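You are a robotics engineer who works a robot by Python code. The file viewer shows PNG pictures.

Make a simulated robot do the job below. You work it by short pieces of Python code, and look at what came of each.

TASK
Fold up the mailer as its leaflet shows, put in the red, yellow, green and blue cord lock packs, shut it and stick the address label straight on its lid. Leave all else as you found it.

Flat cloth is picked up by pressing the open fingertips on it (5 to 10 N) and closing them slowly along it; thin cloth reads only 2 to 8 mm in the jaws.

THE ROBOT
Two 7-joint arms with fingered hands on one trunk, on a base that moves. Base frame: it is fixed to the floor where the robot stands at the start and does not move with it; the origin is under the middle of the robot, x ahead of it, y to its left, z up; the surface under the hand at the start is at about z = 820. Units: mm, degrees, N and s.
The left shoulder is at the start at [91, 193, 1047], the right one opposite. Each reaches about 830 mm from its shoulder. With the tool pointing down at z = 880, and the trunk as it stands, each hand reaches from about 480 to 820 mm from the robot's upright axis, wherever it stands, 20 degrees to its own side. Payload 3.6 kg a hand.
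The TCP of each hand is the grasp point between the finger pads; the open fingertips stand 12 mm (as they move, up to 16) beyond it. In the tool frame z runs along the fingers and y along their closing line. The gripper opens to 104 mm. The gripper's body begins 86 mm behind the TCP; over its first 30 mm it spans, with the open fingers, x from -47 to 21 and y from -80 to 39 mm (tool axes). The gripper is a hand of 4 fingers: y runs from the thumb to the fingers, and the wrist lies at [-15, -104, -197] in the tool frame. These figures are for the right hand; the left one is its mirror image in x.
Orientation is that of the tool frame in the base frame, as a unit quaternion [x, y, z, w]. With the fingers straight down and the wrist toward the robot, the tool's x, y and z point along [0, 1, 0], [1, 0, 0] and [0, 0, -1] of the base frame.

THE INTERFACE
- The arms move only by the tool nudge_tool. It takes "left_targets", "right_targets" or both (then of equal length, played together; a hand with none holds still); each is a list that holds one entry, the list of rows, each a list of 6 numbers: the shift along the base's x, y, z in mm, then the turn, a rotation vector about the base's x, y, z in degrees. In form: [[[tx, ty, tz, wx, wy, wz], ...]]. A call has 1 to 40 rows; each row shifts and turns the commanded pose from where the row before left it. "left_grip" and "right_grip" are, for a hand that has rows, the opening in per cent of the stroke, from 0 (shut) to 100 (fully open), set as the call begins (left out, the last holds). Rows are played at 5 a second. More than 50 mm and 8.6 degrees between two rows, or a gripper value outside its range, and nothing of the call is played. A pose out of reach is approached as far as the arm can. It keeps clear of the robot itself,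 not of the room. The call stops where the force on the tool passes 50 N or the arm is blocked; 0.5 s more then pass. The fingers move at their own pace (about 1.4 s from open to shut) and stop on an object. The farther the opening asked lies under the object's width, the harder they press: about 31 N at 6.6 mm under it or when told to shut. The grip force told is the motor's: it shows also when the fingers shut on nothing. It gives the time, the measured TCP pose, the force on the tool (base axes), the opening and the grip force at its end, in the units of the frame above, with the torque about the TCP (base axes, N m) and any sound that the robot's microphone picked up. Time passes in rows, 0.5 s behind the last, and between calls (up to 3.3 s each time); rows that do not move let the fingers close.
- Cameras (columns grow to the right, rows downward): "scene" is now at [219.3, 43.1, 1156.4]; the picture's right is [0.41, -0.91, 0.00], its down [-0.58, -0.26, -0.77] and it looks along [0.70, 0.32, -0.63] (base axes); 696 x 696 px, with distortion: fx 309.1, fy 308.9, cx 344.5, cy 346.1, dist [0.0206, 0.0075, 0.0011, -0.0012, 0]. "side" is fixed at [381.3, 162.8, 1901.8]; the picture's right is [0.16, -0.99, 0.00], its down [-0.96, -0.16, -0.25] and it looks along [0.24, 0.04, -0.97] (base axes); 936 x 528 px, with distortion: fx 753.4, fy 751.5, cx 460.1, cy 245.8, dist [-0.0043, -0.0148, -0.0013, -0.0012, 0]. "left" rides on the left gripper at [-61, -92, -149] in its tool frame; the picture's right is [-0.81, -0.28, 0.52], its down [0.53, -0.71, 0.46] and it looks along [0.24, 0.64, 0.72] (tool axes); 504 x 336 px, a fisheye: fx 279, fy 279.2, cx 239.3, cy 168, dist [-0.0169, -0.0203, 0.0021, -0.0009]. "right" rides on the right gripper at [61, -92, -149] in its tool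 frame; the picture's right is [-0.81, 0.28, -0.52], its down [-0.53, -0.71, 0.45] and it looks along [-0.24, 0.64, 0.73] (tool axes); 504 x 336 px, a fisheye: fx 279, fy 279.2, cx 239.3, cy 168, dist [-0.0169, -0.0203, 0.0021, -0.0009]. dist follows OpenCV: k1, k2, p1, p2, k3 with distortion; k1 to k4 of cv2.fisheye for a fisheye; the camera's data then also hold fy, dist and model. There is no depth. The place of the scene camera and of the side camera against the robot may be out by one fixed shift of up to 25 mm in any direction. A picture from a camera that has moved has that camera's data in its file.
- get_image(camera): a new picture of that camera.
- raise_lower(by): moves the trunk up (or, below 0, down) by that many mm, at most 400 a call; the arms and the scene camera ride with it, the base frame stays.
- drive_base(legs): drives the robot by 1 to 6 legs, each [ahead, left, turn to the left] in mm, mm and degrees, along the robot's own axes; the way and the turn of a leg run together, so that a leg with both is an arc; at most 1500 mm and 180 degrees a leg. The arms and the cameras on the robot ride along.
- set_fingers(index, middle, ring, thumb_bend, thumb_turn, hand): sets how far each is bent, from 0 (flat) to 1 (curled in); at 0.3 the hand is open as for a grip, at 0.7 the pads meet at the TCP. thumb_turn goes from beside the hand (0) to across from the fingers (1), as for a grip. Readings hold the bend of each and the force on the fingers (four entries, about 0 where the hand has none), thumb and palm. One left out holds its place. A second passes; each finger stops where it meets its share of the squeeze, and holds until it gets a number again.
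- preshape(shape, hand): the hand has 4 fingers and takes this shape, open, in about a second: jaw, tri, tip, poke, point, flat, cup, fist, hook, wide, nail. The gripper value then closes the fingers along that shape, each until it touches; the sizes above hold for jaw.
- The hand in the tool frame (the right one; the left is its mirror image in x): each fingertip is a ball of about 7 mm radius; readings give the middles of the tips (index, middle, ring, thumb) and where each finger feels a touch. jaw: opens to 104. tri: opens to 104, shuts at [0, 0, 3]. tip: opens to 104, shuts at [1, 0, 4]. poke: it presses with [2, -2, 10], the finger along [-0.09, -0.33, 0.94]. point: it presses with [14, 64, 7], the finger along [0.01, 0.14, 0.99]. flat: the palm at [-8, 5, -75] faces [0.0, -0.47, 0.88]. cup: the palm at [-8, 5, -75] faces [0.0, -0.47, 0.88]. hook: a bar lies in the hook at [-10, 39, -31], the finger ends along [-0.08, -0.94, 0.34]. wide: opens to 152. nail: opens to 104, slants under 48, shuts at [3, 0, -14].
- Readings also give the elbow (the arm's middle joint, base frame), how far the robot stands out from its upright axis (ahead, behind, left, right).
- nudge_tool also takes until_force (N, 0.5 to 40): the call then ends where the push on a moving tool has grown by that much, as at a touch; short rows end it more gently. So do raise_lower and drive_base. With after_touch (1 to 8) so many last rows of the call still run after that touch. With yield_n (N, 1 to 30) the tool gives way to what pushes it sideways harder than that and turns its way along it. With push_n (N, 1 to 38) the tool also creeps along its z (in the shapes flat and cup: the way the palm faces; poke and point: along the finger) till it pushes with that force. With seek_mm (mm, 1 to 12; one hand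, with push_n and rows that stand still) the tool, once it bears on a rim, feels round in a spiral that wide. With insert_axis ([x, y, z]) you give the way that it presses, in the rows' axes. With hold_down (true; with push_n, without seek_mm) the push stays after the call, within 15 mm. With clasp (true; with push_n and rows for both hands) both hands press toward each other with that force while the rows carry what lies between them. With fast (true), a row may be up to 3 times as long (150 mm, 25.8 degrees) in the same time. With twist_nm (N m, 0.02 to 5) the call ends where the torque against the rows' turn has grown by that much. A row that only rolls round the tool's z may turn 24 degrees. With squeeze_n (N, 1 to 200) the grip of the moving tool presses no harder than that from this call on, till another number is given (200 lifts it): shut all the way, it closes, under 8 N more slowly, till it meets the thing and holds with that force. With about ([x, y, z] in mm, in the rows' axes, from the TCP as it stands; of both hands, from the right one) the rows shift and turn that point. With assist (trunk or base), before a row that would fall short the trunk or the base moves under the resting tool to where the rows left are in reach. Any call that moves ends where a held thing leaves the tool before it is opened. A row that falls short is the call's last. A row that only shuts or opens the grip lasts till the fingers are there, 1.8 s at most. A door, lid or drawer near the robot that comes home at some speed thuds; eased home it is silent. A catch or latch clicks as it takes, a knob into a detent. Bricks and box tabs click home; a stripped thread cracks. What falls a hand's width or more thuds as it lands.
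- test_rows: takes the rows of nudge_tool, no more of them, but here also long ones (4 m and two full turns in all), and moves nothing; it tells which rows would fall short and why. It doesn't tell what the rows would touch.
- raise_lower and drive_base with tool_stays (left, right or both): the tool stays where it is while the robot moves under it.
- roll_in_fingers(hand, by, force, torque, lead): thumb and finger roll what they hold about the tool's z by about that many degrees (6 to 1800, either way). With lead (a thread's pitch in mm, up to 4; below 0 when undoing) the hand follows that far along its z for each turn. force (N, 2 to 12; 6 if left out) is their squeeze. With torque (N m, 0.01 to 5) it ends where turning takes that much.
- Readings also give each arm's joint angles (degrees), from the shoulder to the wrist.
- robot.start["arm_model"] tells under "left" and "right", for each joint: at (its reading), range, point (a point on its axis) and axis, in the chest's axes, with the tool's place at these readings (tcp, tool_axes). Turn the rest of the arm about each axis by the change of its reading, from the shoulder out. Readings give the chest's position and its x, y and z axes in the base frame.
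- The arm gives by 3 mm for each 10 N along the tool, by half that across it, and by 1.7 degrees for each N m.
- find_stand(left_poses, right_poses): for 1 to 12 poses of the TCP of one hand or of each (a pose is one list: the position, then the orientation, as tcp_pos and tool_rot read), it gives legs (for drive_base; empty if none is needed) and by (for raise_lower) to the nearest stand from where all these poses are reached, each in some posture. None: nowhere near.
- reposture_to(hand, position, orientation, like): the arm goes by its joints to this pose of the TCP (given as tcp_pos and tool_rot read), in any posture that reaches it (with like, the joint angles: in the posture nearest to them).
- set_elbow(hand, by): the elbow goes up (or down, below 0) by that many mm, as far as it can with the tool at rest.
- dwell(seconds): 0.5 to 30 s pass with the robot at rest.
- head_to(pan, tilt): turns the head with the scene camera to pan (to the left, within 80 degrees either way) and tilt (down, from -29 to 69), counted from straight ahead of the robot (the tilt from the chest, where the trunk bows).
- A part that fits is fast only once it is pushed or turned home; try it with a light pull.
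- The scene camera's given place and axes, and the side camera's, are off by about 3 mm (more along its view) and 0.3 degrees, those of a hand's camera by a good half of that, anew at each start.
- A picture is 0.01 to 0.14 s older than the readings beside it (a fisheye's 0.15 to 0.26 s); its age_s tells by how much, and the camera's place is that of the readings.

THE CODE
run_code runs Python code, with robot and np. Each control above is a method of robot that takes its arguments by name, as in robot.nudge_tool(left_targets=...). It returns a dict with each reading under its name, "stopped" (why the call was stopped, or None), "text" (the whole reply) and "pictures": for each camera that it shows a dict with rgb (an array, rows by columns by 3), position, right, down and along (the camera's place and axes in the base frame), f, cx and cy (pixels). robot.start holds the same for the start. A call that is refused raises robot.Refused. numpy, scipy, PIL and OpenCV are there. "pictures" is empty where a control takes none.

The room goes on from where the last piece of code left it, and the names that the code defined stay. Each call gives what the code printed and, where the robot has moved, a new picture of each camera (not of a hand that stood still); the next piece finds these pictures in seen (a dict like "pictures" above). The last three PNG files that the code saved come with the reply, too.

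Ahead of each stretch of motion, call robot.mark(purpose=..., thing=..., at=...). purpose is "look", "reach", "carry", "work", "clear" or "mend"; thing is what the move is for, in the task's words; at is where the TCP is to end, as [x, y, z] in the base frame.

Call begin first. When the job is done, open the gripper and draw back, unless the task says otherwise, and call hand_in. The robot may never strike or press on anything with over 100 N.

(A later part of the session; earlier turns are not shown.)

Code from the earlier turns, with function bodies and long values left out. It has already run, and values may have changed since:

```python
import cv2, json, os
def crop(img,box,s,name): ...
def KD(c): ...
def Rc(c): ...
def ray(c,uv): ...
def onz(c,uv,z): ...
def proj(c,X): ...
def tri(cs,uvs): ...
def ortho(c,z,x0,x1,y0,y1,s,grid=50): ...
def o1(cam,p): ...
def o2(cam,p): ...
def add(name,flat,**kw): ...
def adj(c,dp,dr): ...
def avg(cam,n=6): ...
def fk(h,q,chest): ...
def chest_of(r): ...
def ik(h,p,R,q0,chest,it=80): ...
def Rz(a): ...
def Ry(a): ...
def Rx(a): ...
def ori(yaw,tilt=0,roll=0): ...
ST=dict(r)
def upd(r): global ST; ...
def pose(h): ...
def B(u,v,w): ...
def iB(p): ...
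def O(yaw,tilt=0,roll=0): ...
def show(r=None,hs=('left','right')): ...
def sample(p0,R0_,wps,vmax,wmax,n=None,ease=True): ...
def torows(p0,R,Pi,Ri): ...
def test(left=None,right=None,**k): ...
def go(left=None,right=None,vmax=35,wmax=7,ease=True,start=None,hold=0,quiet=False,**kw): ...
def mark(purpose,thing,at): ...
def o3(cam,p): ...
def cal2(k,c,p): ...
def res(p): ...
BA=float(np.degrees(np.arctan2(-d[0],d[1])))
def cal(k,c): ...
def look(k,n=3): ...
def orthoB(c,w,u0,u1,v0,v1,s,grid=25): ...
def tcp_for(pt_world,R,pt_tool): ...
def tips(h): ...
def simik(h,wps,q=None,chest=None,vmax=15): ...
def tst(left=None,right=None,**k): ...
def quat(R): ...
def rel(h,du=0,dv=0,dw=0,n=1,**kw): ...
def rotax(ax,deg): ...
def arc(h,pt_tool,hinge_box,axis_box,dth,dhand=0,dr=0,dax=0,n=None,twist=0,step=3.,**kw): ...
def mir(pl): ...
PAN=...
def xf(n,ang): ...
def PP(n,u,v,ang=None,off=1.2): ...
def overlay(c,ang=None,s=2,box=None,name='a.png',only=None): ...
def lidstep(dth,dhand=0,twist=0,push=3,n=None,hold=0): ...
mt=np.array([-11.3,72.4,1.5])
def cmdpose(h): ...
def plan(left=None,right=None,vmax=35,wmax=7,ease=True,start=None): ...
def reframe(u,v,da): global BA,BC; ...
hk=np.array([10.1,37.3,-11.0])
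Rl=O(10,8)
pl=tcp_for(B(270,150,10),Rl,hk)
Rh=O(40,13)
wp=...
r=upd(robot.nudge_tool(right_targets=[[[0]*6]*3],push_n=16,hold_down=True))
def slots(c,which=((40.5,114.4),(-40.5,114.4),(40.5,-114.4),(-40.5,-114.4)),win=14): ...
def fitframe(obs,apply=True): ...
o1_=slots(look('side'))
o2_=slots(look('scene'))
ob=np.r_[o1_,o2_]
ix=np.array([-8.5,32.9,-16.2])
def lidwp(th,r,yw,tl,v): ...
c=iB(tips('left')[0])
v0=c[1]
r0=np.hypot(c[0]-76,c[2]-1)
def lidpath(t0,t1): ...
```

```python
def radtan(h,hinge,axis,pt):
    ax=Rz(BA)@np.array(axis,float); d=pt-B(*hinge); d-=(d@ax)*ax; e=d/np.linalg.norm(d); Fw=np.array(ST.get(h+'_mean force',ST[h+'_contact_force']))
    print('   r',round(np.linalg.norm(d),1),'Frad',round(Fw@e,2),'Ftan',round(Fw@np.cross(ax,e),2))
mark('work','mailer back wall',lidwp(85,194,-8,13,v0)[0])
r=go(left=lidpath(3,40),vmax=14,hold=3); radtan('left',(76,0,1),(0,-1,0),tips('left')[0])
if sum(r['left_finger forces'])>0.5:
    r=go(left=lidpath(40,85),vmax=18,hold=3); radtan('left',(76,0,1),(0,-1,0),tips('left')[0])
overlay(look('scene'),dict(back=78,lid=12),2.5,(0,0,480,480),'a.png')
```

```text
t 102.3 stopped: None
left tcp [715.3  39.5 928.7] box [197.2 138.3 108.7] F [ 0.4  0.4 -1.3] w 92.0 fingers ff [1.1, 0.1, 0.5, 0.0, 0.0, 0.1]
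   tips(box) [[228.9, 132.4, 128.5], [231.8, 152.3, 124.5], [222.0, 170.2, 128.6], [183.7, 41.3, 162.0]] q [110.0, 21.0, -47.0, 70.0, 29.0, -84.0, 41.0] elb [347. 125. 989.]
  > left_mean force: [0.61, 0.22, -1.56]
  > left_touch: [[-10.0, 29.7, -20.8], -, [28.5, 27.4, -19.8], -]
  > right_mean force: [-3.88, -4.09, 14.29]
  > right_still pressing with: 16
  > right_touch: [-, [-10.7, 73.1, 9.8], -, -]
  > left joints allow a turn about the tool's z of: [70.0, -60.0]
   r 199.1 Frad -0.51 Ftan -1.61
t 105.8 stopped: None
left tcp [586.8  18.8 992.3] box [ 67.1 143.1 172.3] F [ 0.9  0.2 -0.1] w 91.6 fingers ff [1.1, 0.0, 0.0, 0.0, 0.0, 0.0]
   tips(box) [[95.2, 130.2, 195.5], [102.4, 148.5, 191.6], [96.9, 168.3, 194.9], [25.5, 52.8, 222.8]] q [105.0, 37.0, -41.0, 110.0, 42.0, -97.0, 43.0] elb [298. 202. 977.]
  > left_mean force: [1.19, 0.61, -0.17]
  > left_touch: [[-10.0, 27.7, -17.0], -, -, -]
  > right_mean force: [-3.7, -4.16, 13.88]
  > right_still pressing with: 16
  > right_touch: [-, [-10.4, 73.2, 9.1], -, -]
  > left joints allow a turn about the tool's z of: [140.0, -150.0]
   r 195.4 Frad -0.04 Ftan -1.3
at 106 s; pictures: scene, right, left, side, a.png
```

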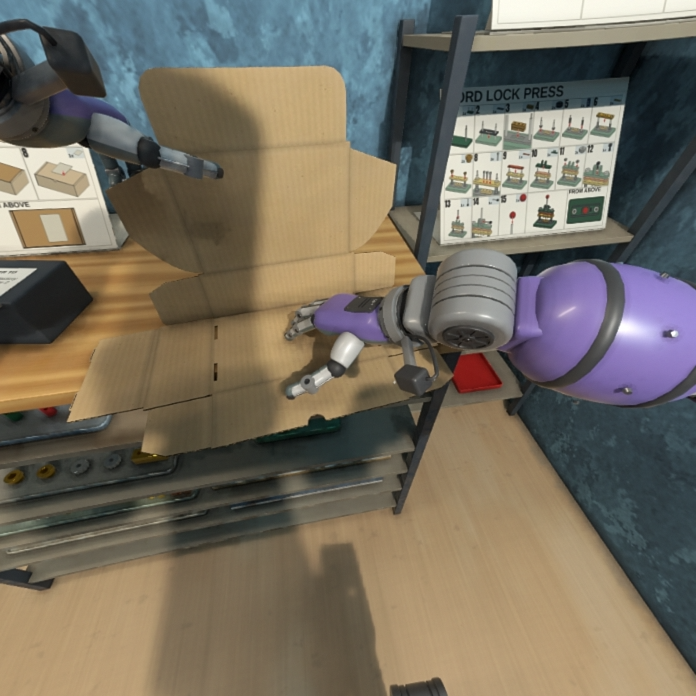

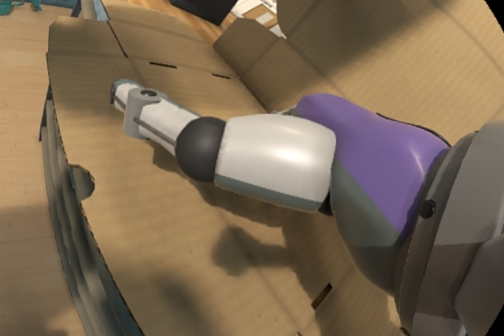

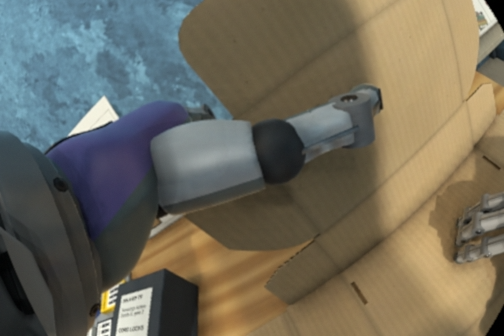

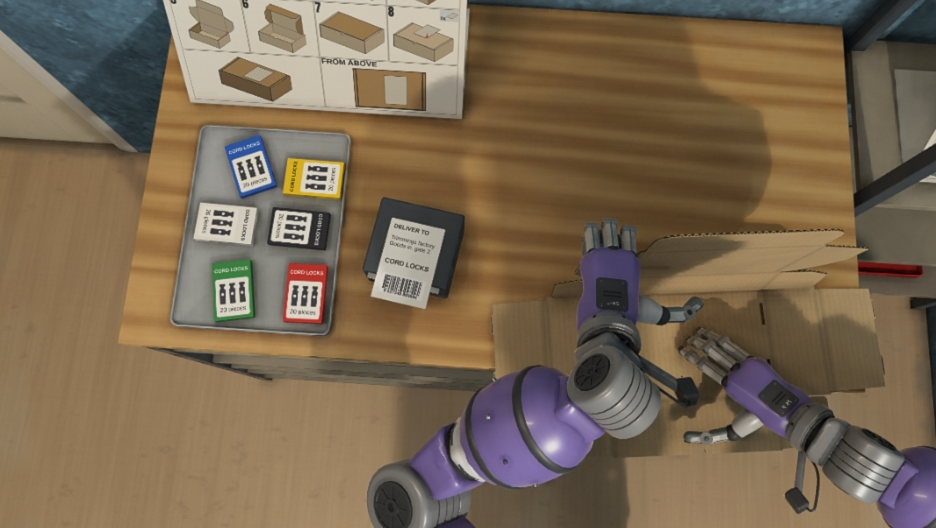

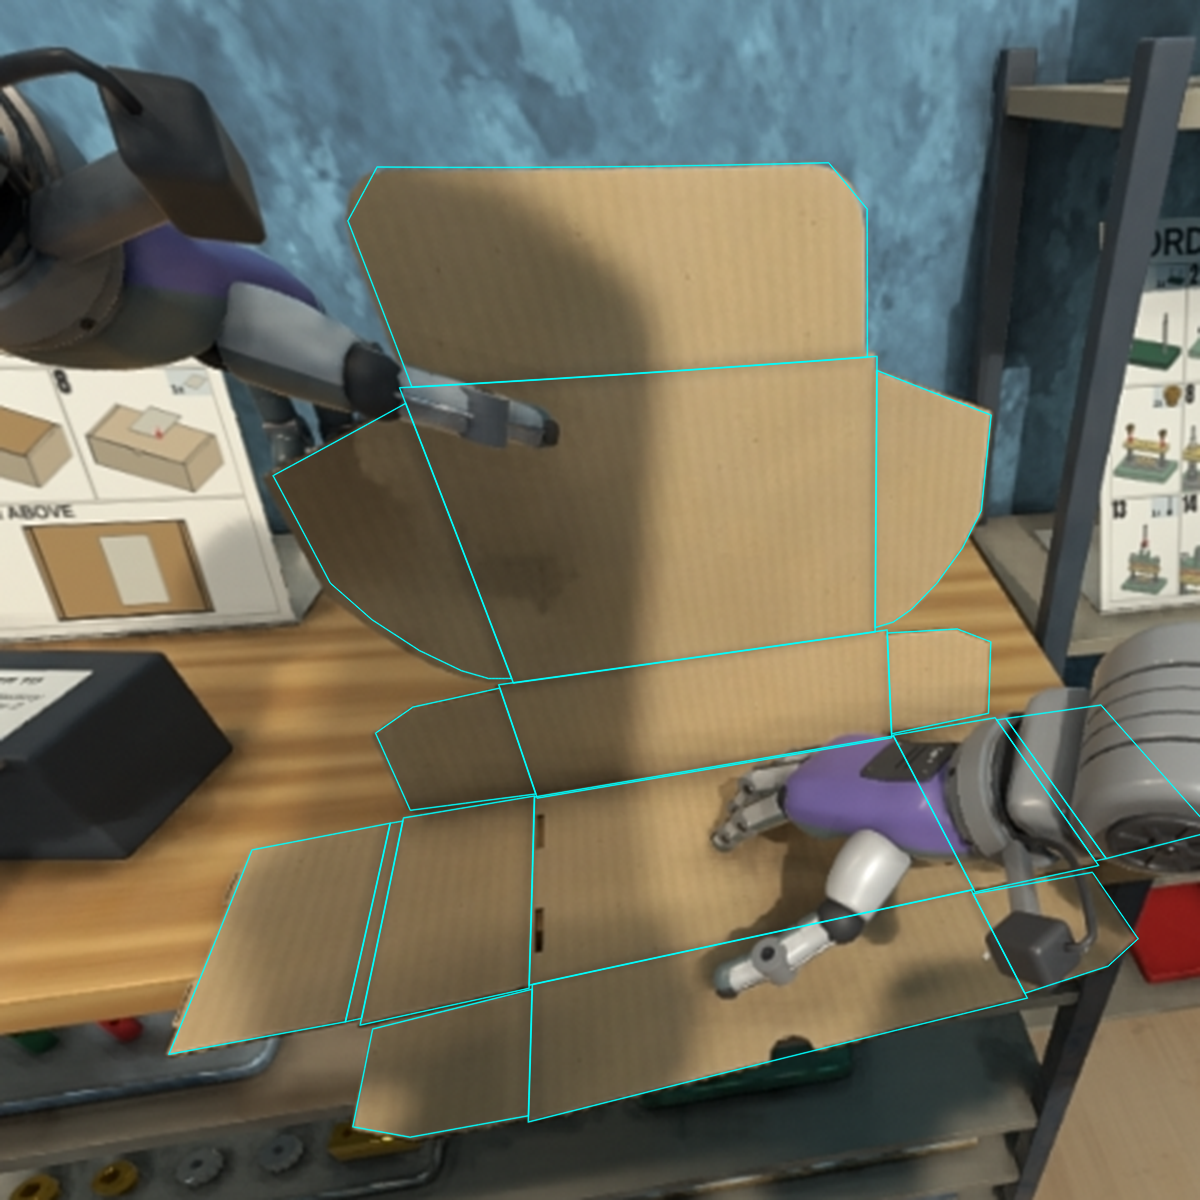

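```python
mark('work','mailer back wall',lidwp(112,193,-20,18,v0)[0])
r=go(left=lidpath(85,112),vmax=16,hold=2); radtan('left',(76,0,1),(0,-1,0),tips('left')[0])
c1=look('scene'); overlay(c1,dict(back=106,lid=13),2,(0,0,520,480),'a.png')
wp=[lidwp(t,194,-20,18,v0) for t in(105,97,90,82)]
r=go(left=wp,vmax=18)
c2=look('scene'); overlay(c2,dict(back=88,lid=0),2,(0,0,520,480),'b.png')
```

```text
t 107.9 stopped: None
left tcp [501.3   6.5 976. ] box [-19.2 147.7 156. ] F [1.3 0.6 0.6] w 91.7 fingers ff [1.1, 0.0, 0.0, 0.0, 0.0, 0.0]
   tips(box) [[4.0, 130.1, 181.4], [15.0, 146.6, 177.9], [13.3, 167.1, 180.7], [-81.4, 68.6, 203.9]] q [93.0, 48.0, -32.0, 133.0, 50.0, -92.0, 44.0] elb [239. 248. 954.]
  > left_mean force: [0.25, 0.25, 0.4]
  > left_touch: [[-12.5, 29.5, -11.3], -, -, -]
  > right_mean force: [-2.79, -4.42, 13.85]
  > right_still pressing with: 16
  > right_touch: [-, [-10.6, 72.7, 9.4], -, -]
  > left joints allow a turn about the tool's z of: [220.0, -110.0]
   r 194.2 Frad 0.26 Ftan -0.42
t 109.9 stopped: None
left tcp [600.7  27.9 985.8] box [ 82.5 149.3 165.8] F [-0.2 -0.1 -0.4] w 91.1 fingers ff [0.6, 0.0, 0.0, 0.0, 0.0, 0.0]
   tips(box) [[104.0, 132.0, 190.8], [116.7, 147.9, 187.6], [115.2, 168.5, 190.3], [19.7, 71.0, 214.2]] q [99.0, 41.0, -36.0, 109.0, 48.0, -83.0, 30.0] elb [277. 221. 964.]
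  > left_touch: [[-10.7, 27.3, -19.3], -, -, -]
  > right_still pressing with: 16
  > right_touch: [-, [-10.6, 73.1, 8.4], -, -]
  > left joints allow a turn about the tool's z of: [180.0, -150.0]
at 110 s; pictures: scene, left, side, a.png, b.png
```

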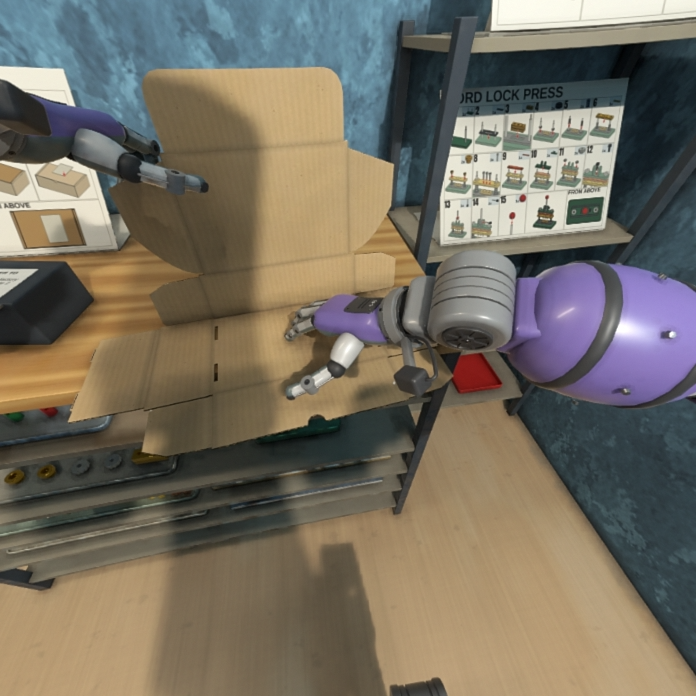

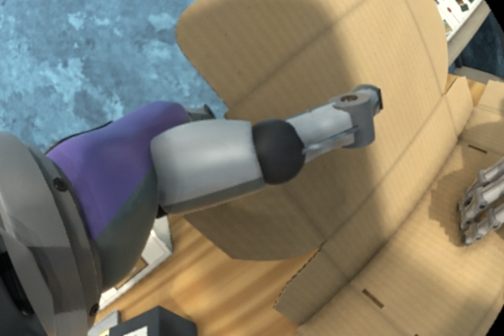

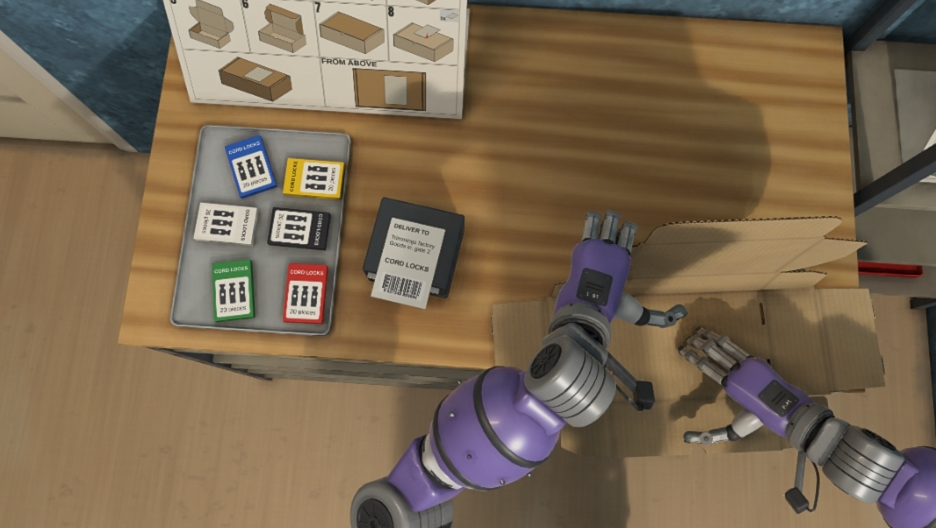

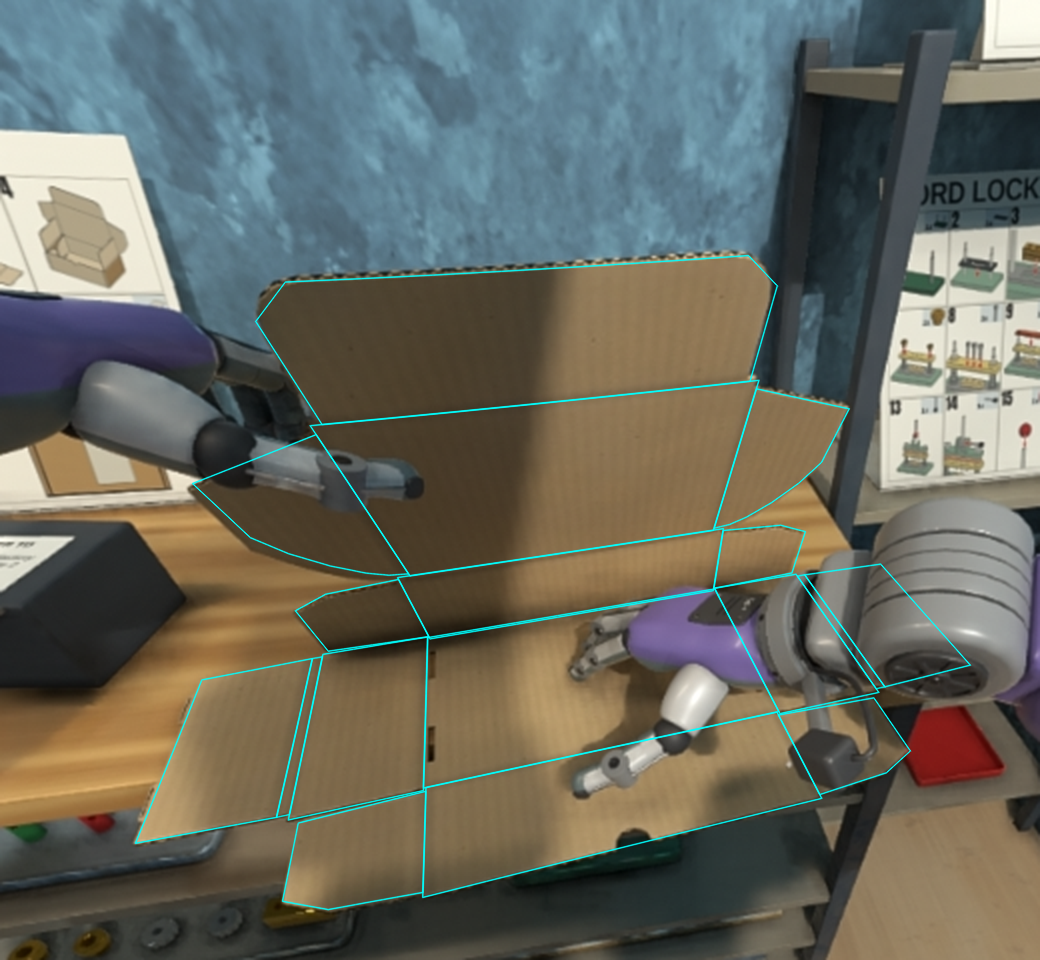

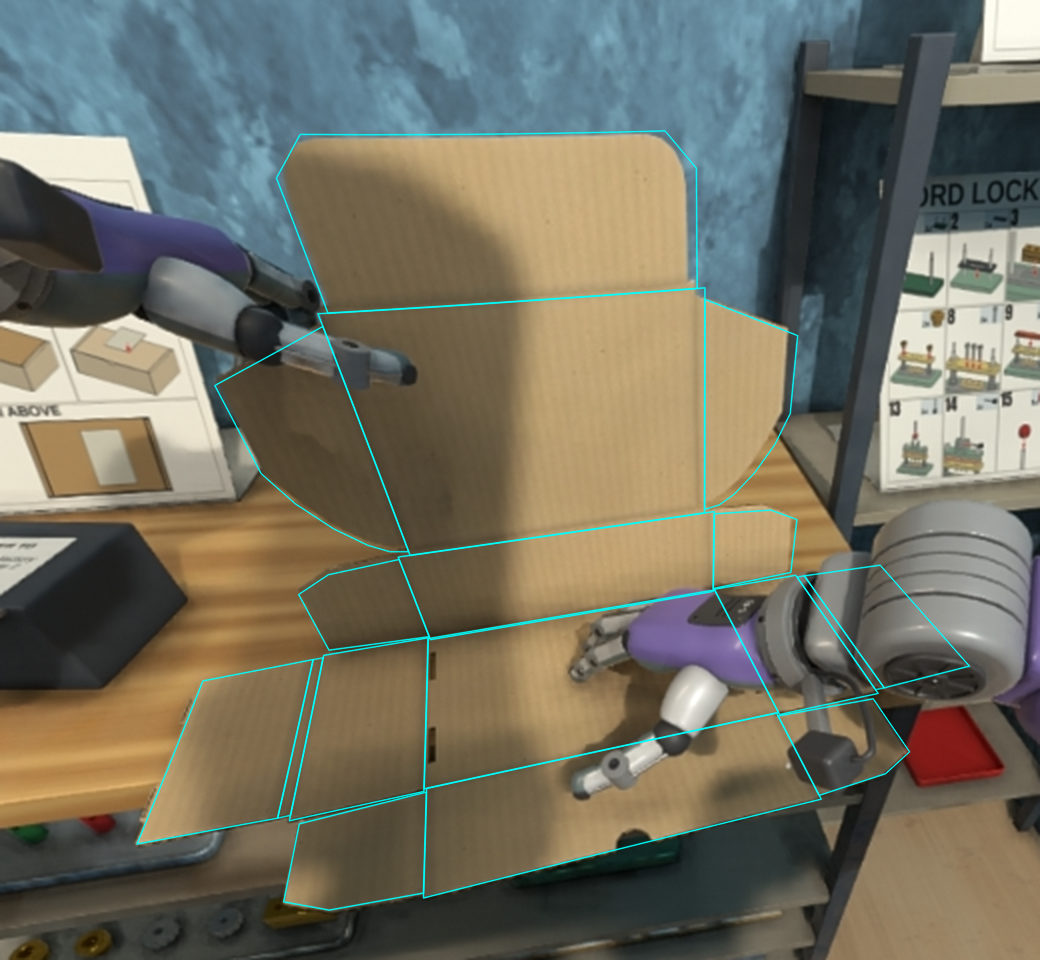

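```python
from scipy.optimize import minimize
from scipy.ndimage import map_coordinates, gaussian_filter
def edgepts(names,step=5):
    E=[]
    for n in names:
        par,pl,hp,ax=PAN[n]
        for a,b in zip(pl,pl[1:]+pl[:1]):
            a=np.array(a,float);b=np.array(b,float);L=np.linalg.norm(b-a)
            if L<10: continue
            k=max(2,int(L/step)); t=(np.arange(k)+.5)/k
            E.append((n,a+np.outer(t,b-a),(b-a)/L))
    return E
def prep(c,sig):
    im=c['rgb'].astype(float); ch_=[im.mean(2),1.5*(im[...,0]-im[...,2])]
    return [(gaussian_filter(x,sig,order=(0,1)),gaussian_filter(x,sig,order=(1,0))) for x in ch_]
def escore(cs_,Gs,E,ang,cap=6):
    tot=0;X=[];T=[]
    Rb=Rz(BA)@Rz(ang.get('yaw',0)); t0=B(ang.get('du',0),ang.get('dv',0),0)
    for n,pts,d in E:
        R,t=xf(n,ang); X.append((np.c_[pts,np.full(len(pts),1.6)]@R.T+t)@Rb.T+t0); T.append(np.tile(Rb@R@np.r_[d,0],(len(pts),1)))
    X=np.concatenate(X);T=np.concatenate(T)
    for c,G in zip(cs_,Gs):
        a=proj(c,X);b=proj(c,X+T); d=b-a; d/=np.linalg.norm(d,axis=1,keepdims=True)+1e-9
        g=0
        for gx,gy in G: g=g+(map_coordinates(gx,a.T[::-1],order=1)*-d[:,1]+map_coordinates(gy,a.T[::-1],order=1)*d[:,0])**2
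        tot+=np.tanh(np.sqrt(g)/cap).mean()
    return tot
def fitang(cs_,ang,free,names,span=10):
    E=edgepts(names); ang=dict(ang)
    for sig,sp in((2.,span),(1.,3)):
        Gs=[prep(c,sig) for c in cs_]; cap=6/sig
        for rep in range(2):
            for k in free:
                vals=ang.get(k,0)+np.linspace(-sp,sp,21)*(0.4 if k in('yaw',) else 1)
                ang[k]=float(vals[np.argmax([escore(cs_,Gs,E,{**ang,k:x},cap) for x in vals])])
        o=minimize(lambda x:-escore(cs_,Gs,E,{**ang,**dict(zip(free,x))},cap),[ang[k] for k in free],method='Nelder-Mead',options=dict(initial_simplex=np.array([ang[k] for k in free])+np.r_[np.zeros((1,len(free))),np.eye(len(free))*1.5],xatol=0.1,fatol=1e-4,maxfev=300))
        ang.update(zip(free,map(float,o.x)))
    print({k:round(ang[k],1) for k in free},round(-o.fun,3)); return ang
nm=['back','lid','tuck','eBL','eBR','dL','dR']
a1=fitang([c1],dict(back=106,lid=13),['back','lid','tuck','dL'],nm,4)
sd=look('side')
a2=fitang([c2,sd],dict(back=80,lid=6),['back','lid','tuck','dL'],nm,4)
overlay(c2,a2,2,(0,0,520,480),'a.png'); overlay(sd,a2,3,(470,150,900,480),'b.png')
```

```text
{'back': 109.9, 'lid': 8.1, 'tuck': -2.8, 'dL': 3.4} 0.626
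{'back': 82.0, 'lid': 4.0, 'tuck': -2.5, 'dL': 1.3} 1.143
at 110 s; pictures: a.png, b.png
```

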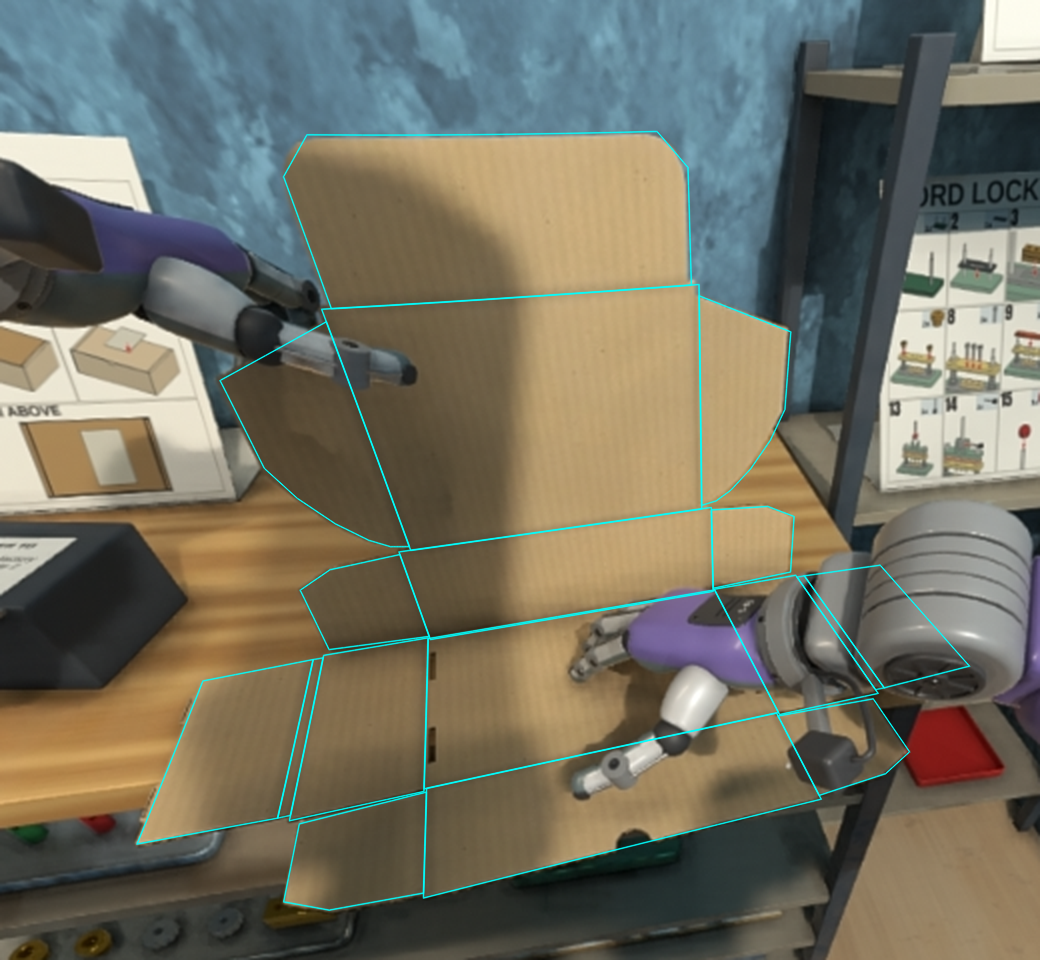

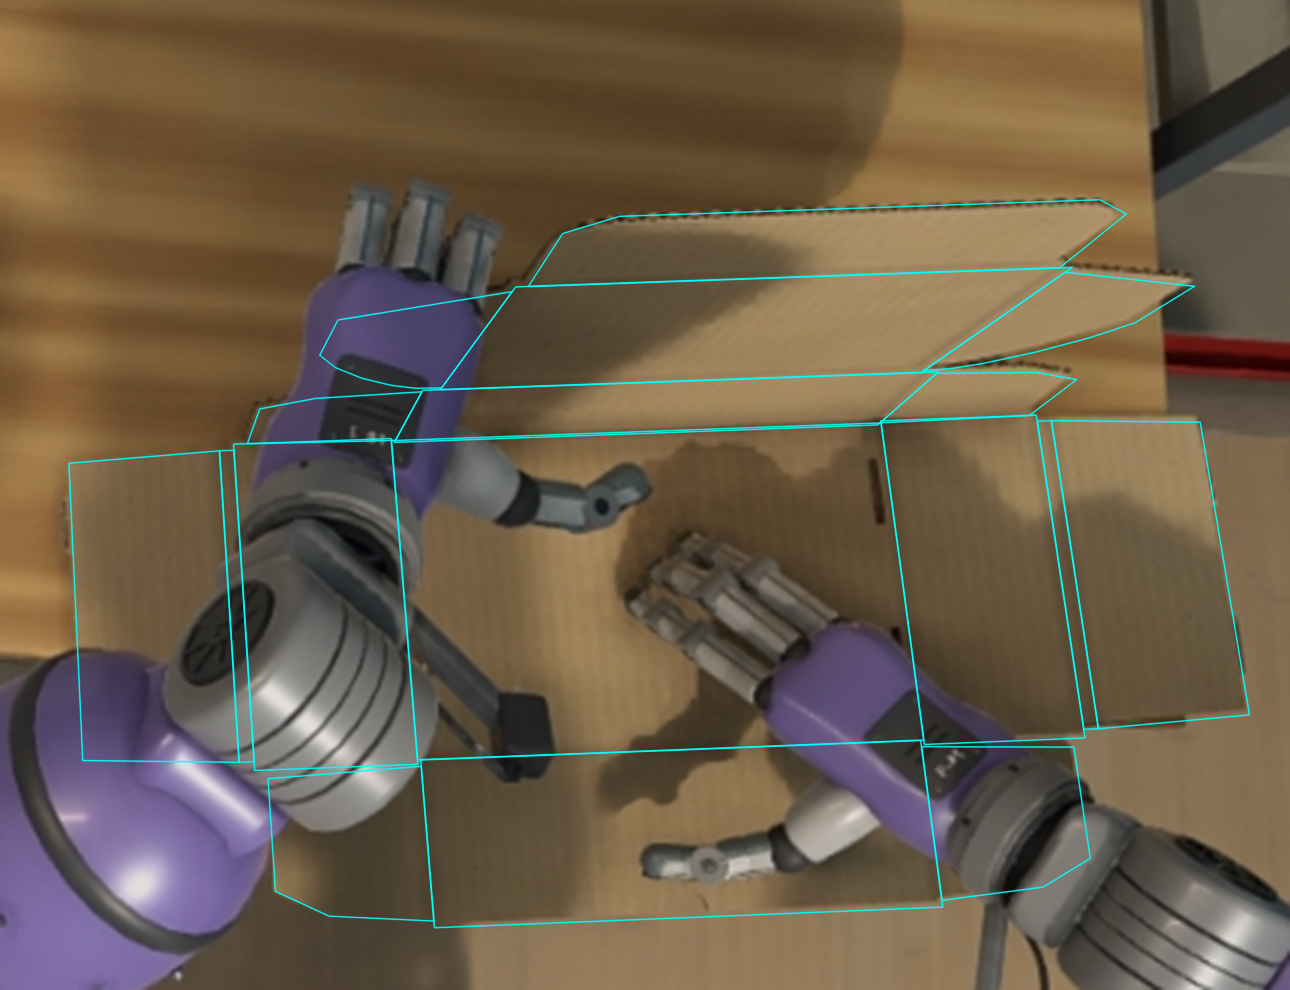

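```python
Rh=O(55,10)
wpr=[(tcp_for(B(0,-15,26),O(41,13),mt),O(41,13)),(tcp_for(B(8,-120,30),O(48,11),mt),O(48,11)),(tcp_for(B(15,-220,18),Rh,mt),Rh)]
tst(right=wpr); print(simik('right',wpr))
mark('work','mailer back wall',lidwp(46,194,-5,10,v0)[0])
r=go(left=[lidwp(t,194,np.interp(t,[46,82],[-5,-20]),np.interp(t,[46,82],[10,18]),v0) for t in(73,64,55,46)],vmax=20)
c2=look('scene'); sd=look('side')
a2=fitang([c2,sd],dict(back=54,lid=-2),['back','lid','tuck'],nm,8)
overlay(c2,a2,2,(0,0,520,480),'a.png')
```

```text
10 ['right hand would fall short: row 5, 6, 7, 8, 9, 10 (row 5: joint 7 at its end (1 is at the shoulder); short by 28.0 mm and 2.0 degrees; another posture of the arm reaches the last pose; with assist the robot looks for a place from which the rows are in reach)']
(array([  75.,   52.,  -20.,   89.,  -88.,   79., -172.]), np.float64(192.6), array([ 274., -600.,  912.]))
t 112.0 stopped: None
left tcp [698.5  41.9 940.1] box [181.2 143.9 120.1] F [ 0.5  0.  -0.1] w 91.4 fingers ff [0.0, 0.0, 0.1, 0.0, 0.1, 0.0]
   tips(box) [[209.5, 132.7, 141.5], [217.1, 151.4, 137.4], [210.6, 170.9, 141.1], [147.9, 51.4, 172.6]] q [107.0, 26.0, -44.0, 78.0, 35.0, -81.0, 32.0] elb [331. 154. 975.]
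  > right_still pressing with: 16
  > right_touch: [-, [-10.7, 72.9, 8.1], -, -]
  > left joints allow a turn about the tool's z of: [70.0, -80.0]
{'back': 48.3, 'lid': 2.5, 'tuck': -8.3} 1.187
at 112 s; pictures: scene, left, side, a.png
```

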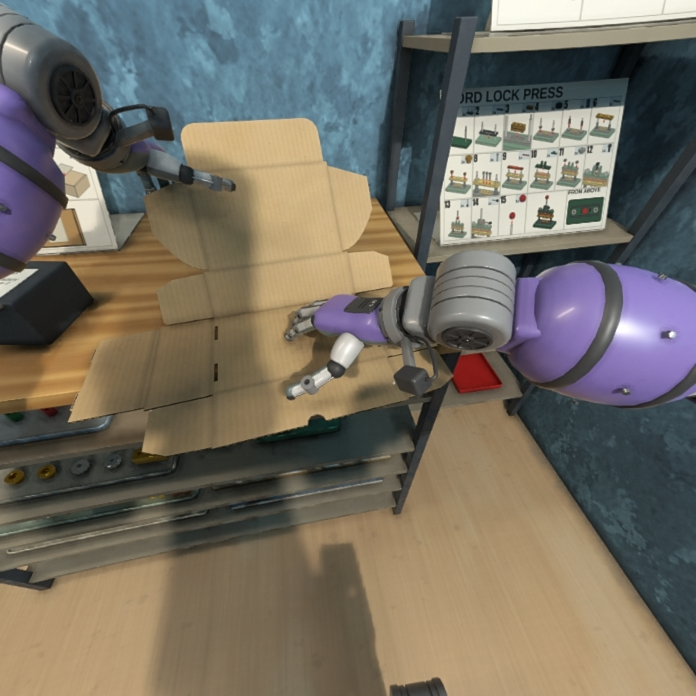

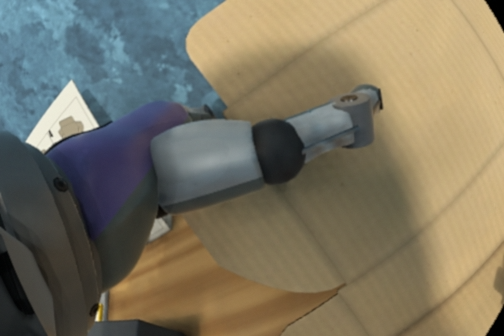

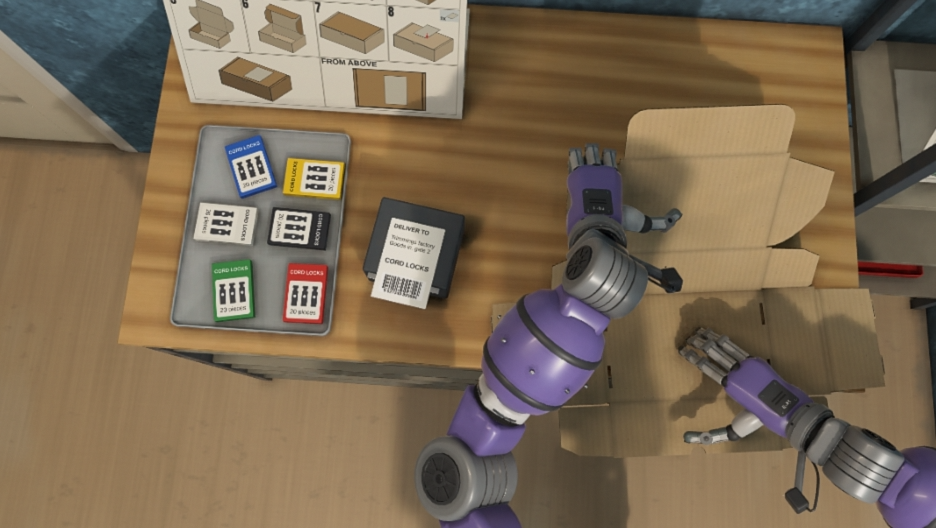

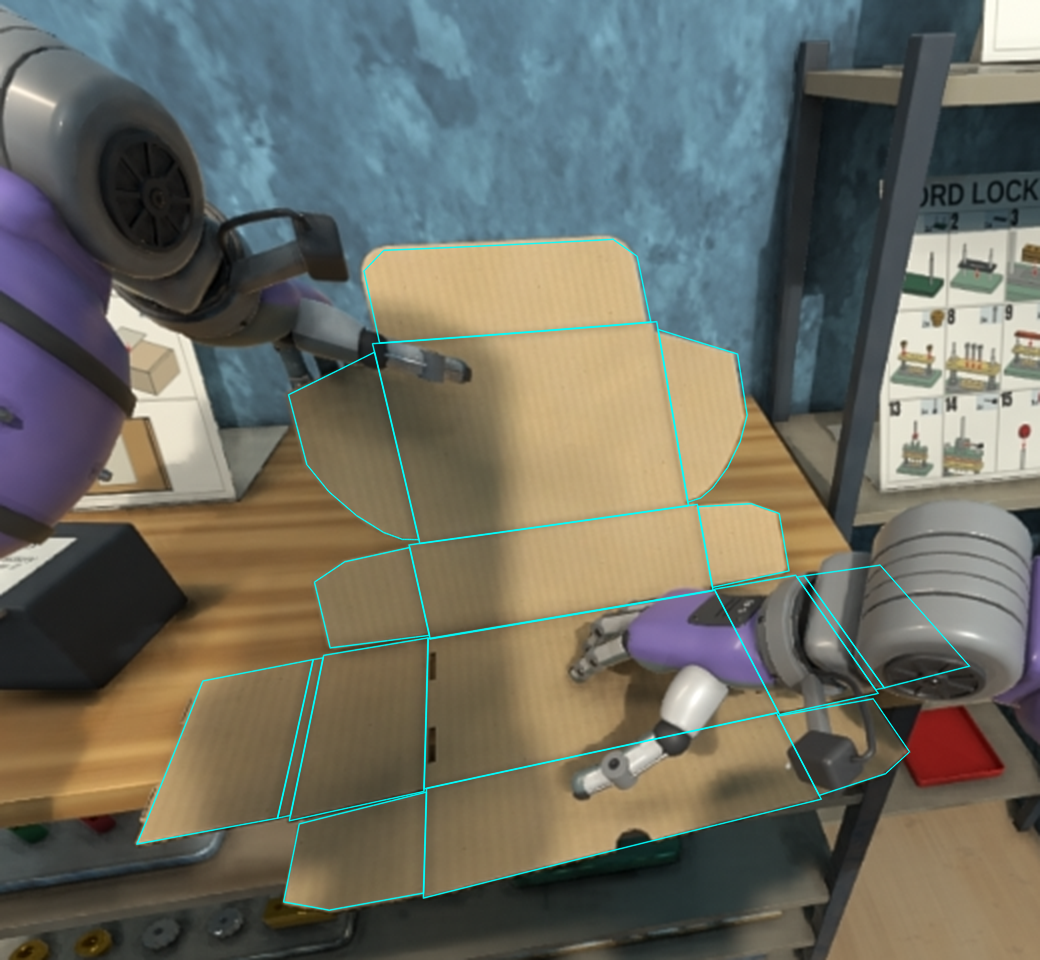

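```python
for yw in(15,22,28):
    Rh=O(yw,10)
    wpr=[(tcp_for(B(0,-15,26),O(38,13),mt),O(38,13)),(tcp_for(B(8,-120,30),O((40+yw)/2,11),mt),O((40+yw)/2,11)),(tcp_for(B(15,-218,18),Rh,mt),Rh)]
    tst(right=wpr); print(simik('right',wpr))
def lidpath(t0,t1,yw1=-50,tl1=22):
    ths=np.linspace(t0,t1,int(abs(t1-t0)/6)+1)[1:]
    return [lidwp(t,np.interp(t,[46,110,150],[194,193,192]),np.interp(t,[46,85,112,145],[-5,-15,-28,yw1]),np.interp(t,[46,85,112,145],[10,14,18,tl1]),v0+np.interp(t,[85,145],[0,4])) for t in ths]
for yw,tl in((-50,22),(-45,30),(-60,25),(-40,15)):
    tst(left=lidpath(46,146,yw,tl),vmax=20); print(simik('left',lidpath(46,146,yw,tl)))
```

```text
8 ['every row is in reach']
(array([ 109.,   76.,  -82.,  125., -126.,   47., -139.]), np.float64(0.0), array([ 233., -661., 1024.]))
9 ['every row is in reach']
(array([ 112.,   77.,  -85.,  121., -115.,   41., -154.]), np.float64(0.0), array([ 227., -664., 1030.]))
9 ['every row is in reach']
(array([ 113.,   78.,  -85.,  117., -103.,   38., -170.]), np.float64(0.0), array([ 226., -665., 1031.]))
20 ['every row is in reach']
(array([ 92.,  84., -56., 139.,  74., -35.,  17.]), np.float64(0.0), array([  90.,  318., 1030.]))
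20 ['every row is in reach']
(array([ 85.,  87., -58., 143.,  46., -25.,  40.]), np.float64(0.0), array([  72.,  319., 1036.]))
20 ['every row is in reach']
(array([ 89.,  83., -55., 132.,  99., -31., -14.]), np.float64(0.0), array([  91.,  317., 1027.]))
20 ['every row is in reach']
(array([ 98.,  78., -56., 143.,  64., -54.,  36.]), np.float64(0.0), array([ 118.,  314., 1023.]))
at 112 s; pictures: scene, side
```

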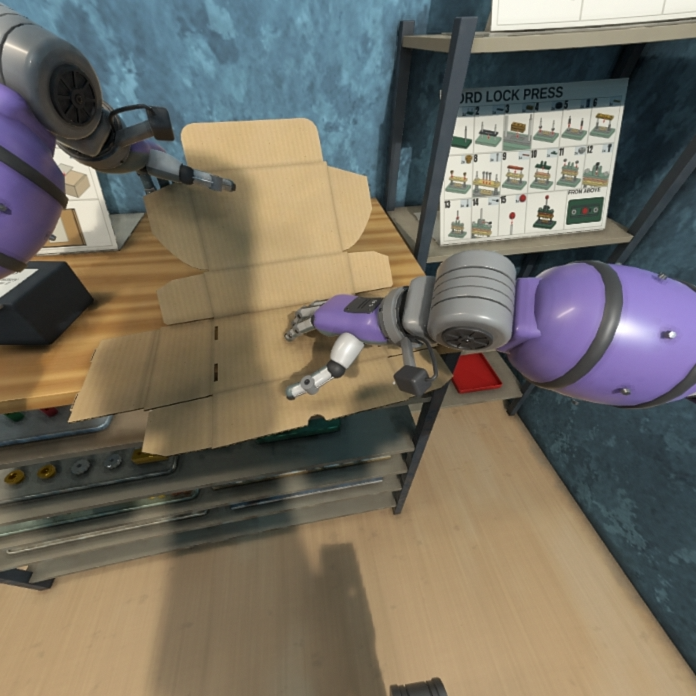

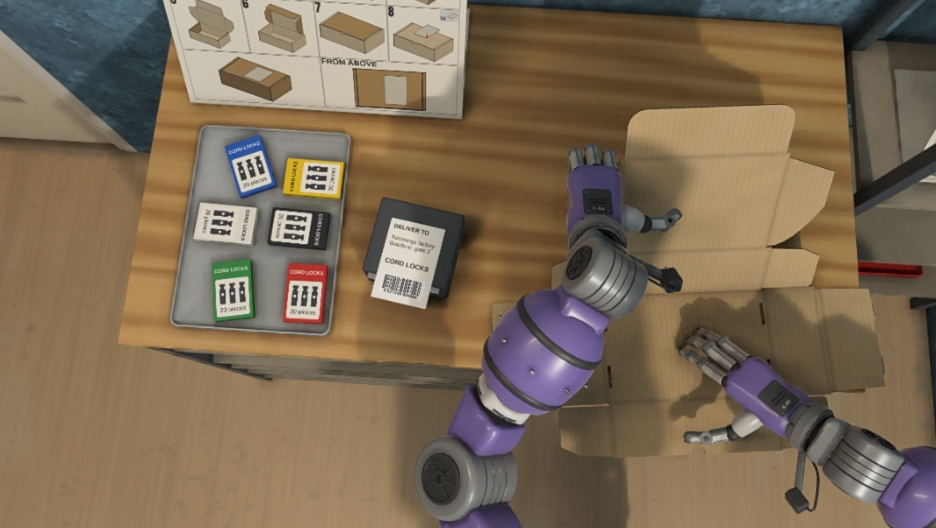

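```python
Rh=O(22,10)
wpr=[(tcp_for(B(0,-15,28),O(38,13),mt),O(38,13)),(tcp_for(B(8,-120,32),O(31,11),mt),O(31,11)),(tcp_for(B(15,-220,21),Rh,mt),Rh)]
mark('reach','mailer',tcp_for(B(15,-220,8),Rh,mt))
r=go(right=wpr,vmax=28)
r=rel('right',dw=-20,n=7,until_force=7)
r=upd(robot.nudge_tool(right_targets=[[[0]*6]*3],push_n=16,hold_down=True)); show(r,['right'])
o1_=slots(look('side')); o2_=slots(look('scene')); ob=np.r_[o1_,o2_]; fitframe(ob[ob[:,4]>0.72])
mark('work','mailer back wall',lidpath(46,141)[-1][0])
r=go(left=lidpath(46,141),vmax=20,hold=3)
c1=look('scene'); sd=look('side')
a1=fitang([c1,sd],dict(back=138,lid=7),['back','lid','tuck'],nm,6)
overlay(sd,a1,3,(470,150,900,528),'a.png')
```

```text
t 114.4 stopped: None
right tcp [ 540.8 -380.7  826.3] box [ -56.1 -239.7    6.3] F [-0.4  0.1 -0.1] w 105.6 fingers ff [0.0, 0.0, 0.0, 0.0, 0.0, 0.0]
   tips(box) [[4.2, -208.7, 19.4], [8.3, -227.4, 11.4], [21.0, -240.2, 22.3], [-100.5, -160.4, 53.2]] q [89.0, 76.0, -58.0, 121.0, -114.0, 47.0, -159.0] elb [ 225. -663. 1004.]
  > right joints allow a turn about the tool's z of: [340.0, 0.0]
t 115.7 stopped: stopped in row 4 (right hand): the force on the tool changed by as much as was asked; the commanded pose now lies on the row's line, as far along as the tool got
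right tcp [ 542.  -378.6  823.5] box [ -54.5 -237.9    3.5] F [-1.5  0.3  0.8] w 105.6 fingers ff [0.0, 0.8, 0.1, 0.1, 0.0, 0.0]
   tips(box) [[5.7, -207.0, 17.2], [9.9, -225.7, 9.4], [22.4, -238.4, 20.4], [-99.3, -158.4, 49.8]] q [89.0, 76.0, -58.0, 121.0, -115.0, 47.0, -158.0] elb [ 216. -662. 1003.]
  > right_touch: [-, [-9.9, 65.0, 13.1], -, -]
  > right joints allow a turn about the tool's z of: [340.0, 0.0]
  > stopped in row 4 (right hand): the force on the tool changed by as much as was asked; the commanded pose now lies on the row's line, as far along as the tool got
t 116.5 stopped: None
right tcp [ 540.7 -377.6  820.4] box [ -55.6 -236.6    0.4] F [-3.2 -2.  10.8] w 105.6 fingers ff [0.0, 10.9, 0.1, 0.1, 0.0, 0.1]
   tips(box) [[4.4, -206.0, 15.7], [9.8, -224.3, 9.4], [21.0, -237.6, 19.0], [-101.2, -157.4, 46.3]] q [88.0, 76.0, -58.0, 121.0, -117.0, 44.0, -157.0] elb [ 221. -662. 1002.]
  > left_mean force: [0.09, -0.15, -0.09]
  > right_mean force: [-2.29, -1.95, 7.98]
  > right_still pressing with: 16
  > right_touch: [-, [-11.3, 68.6, 10.8], -, -]
  > right joints allow a turn about the tool's z of: [340.0, 0.0]
shift [1.64 1.39] turn 0.46 res 0.3
t 121.0 stopped: None
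left tcp [434.8   5.3 915.7] box [-85.  158.9  95.7] F [ 0.6 -1.   0.8] w 91.5 fingers ff [1.6, 0.0, 0.0, 0.0, 0.1, 0.0]
   tips(box) [[-73.8, 134.0, 123.3], [-56.1, 143.3, 119.6], [-48.3, 162.5, 121.8], [-178.5, 119.4, 141.7]] q [58.0, 66.0, -11.0, 139.0, 71.0, -58.0, 15.0] elb [112. 296. 941.]
  > left_mean force: [0.55, -0.34, 1.25]
  > left_touch: [[-12.3, 29.9, -9.6], -, -, -]
  > right_mean force: [-4.93, -2.53, 14.58]
  > right_still pressing with: 16
  > right_touch: [-, [-10.4, 73.1, 9.3], -, -]
  > left joints allow a turn about the tool's z of: [210.0, -10.0]
{'back': 136.6, 'lid': 7.2, 'tuck': 7.1} 1.12
at 121 s; pictures: scene, right, left, side, a.png
```

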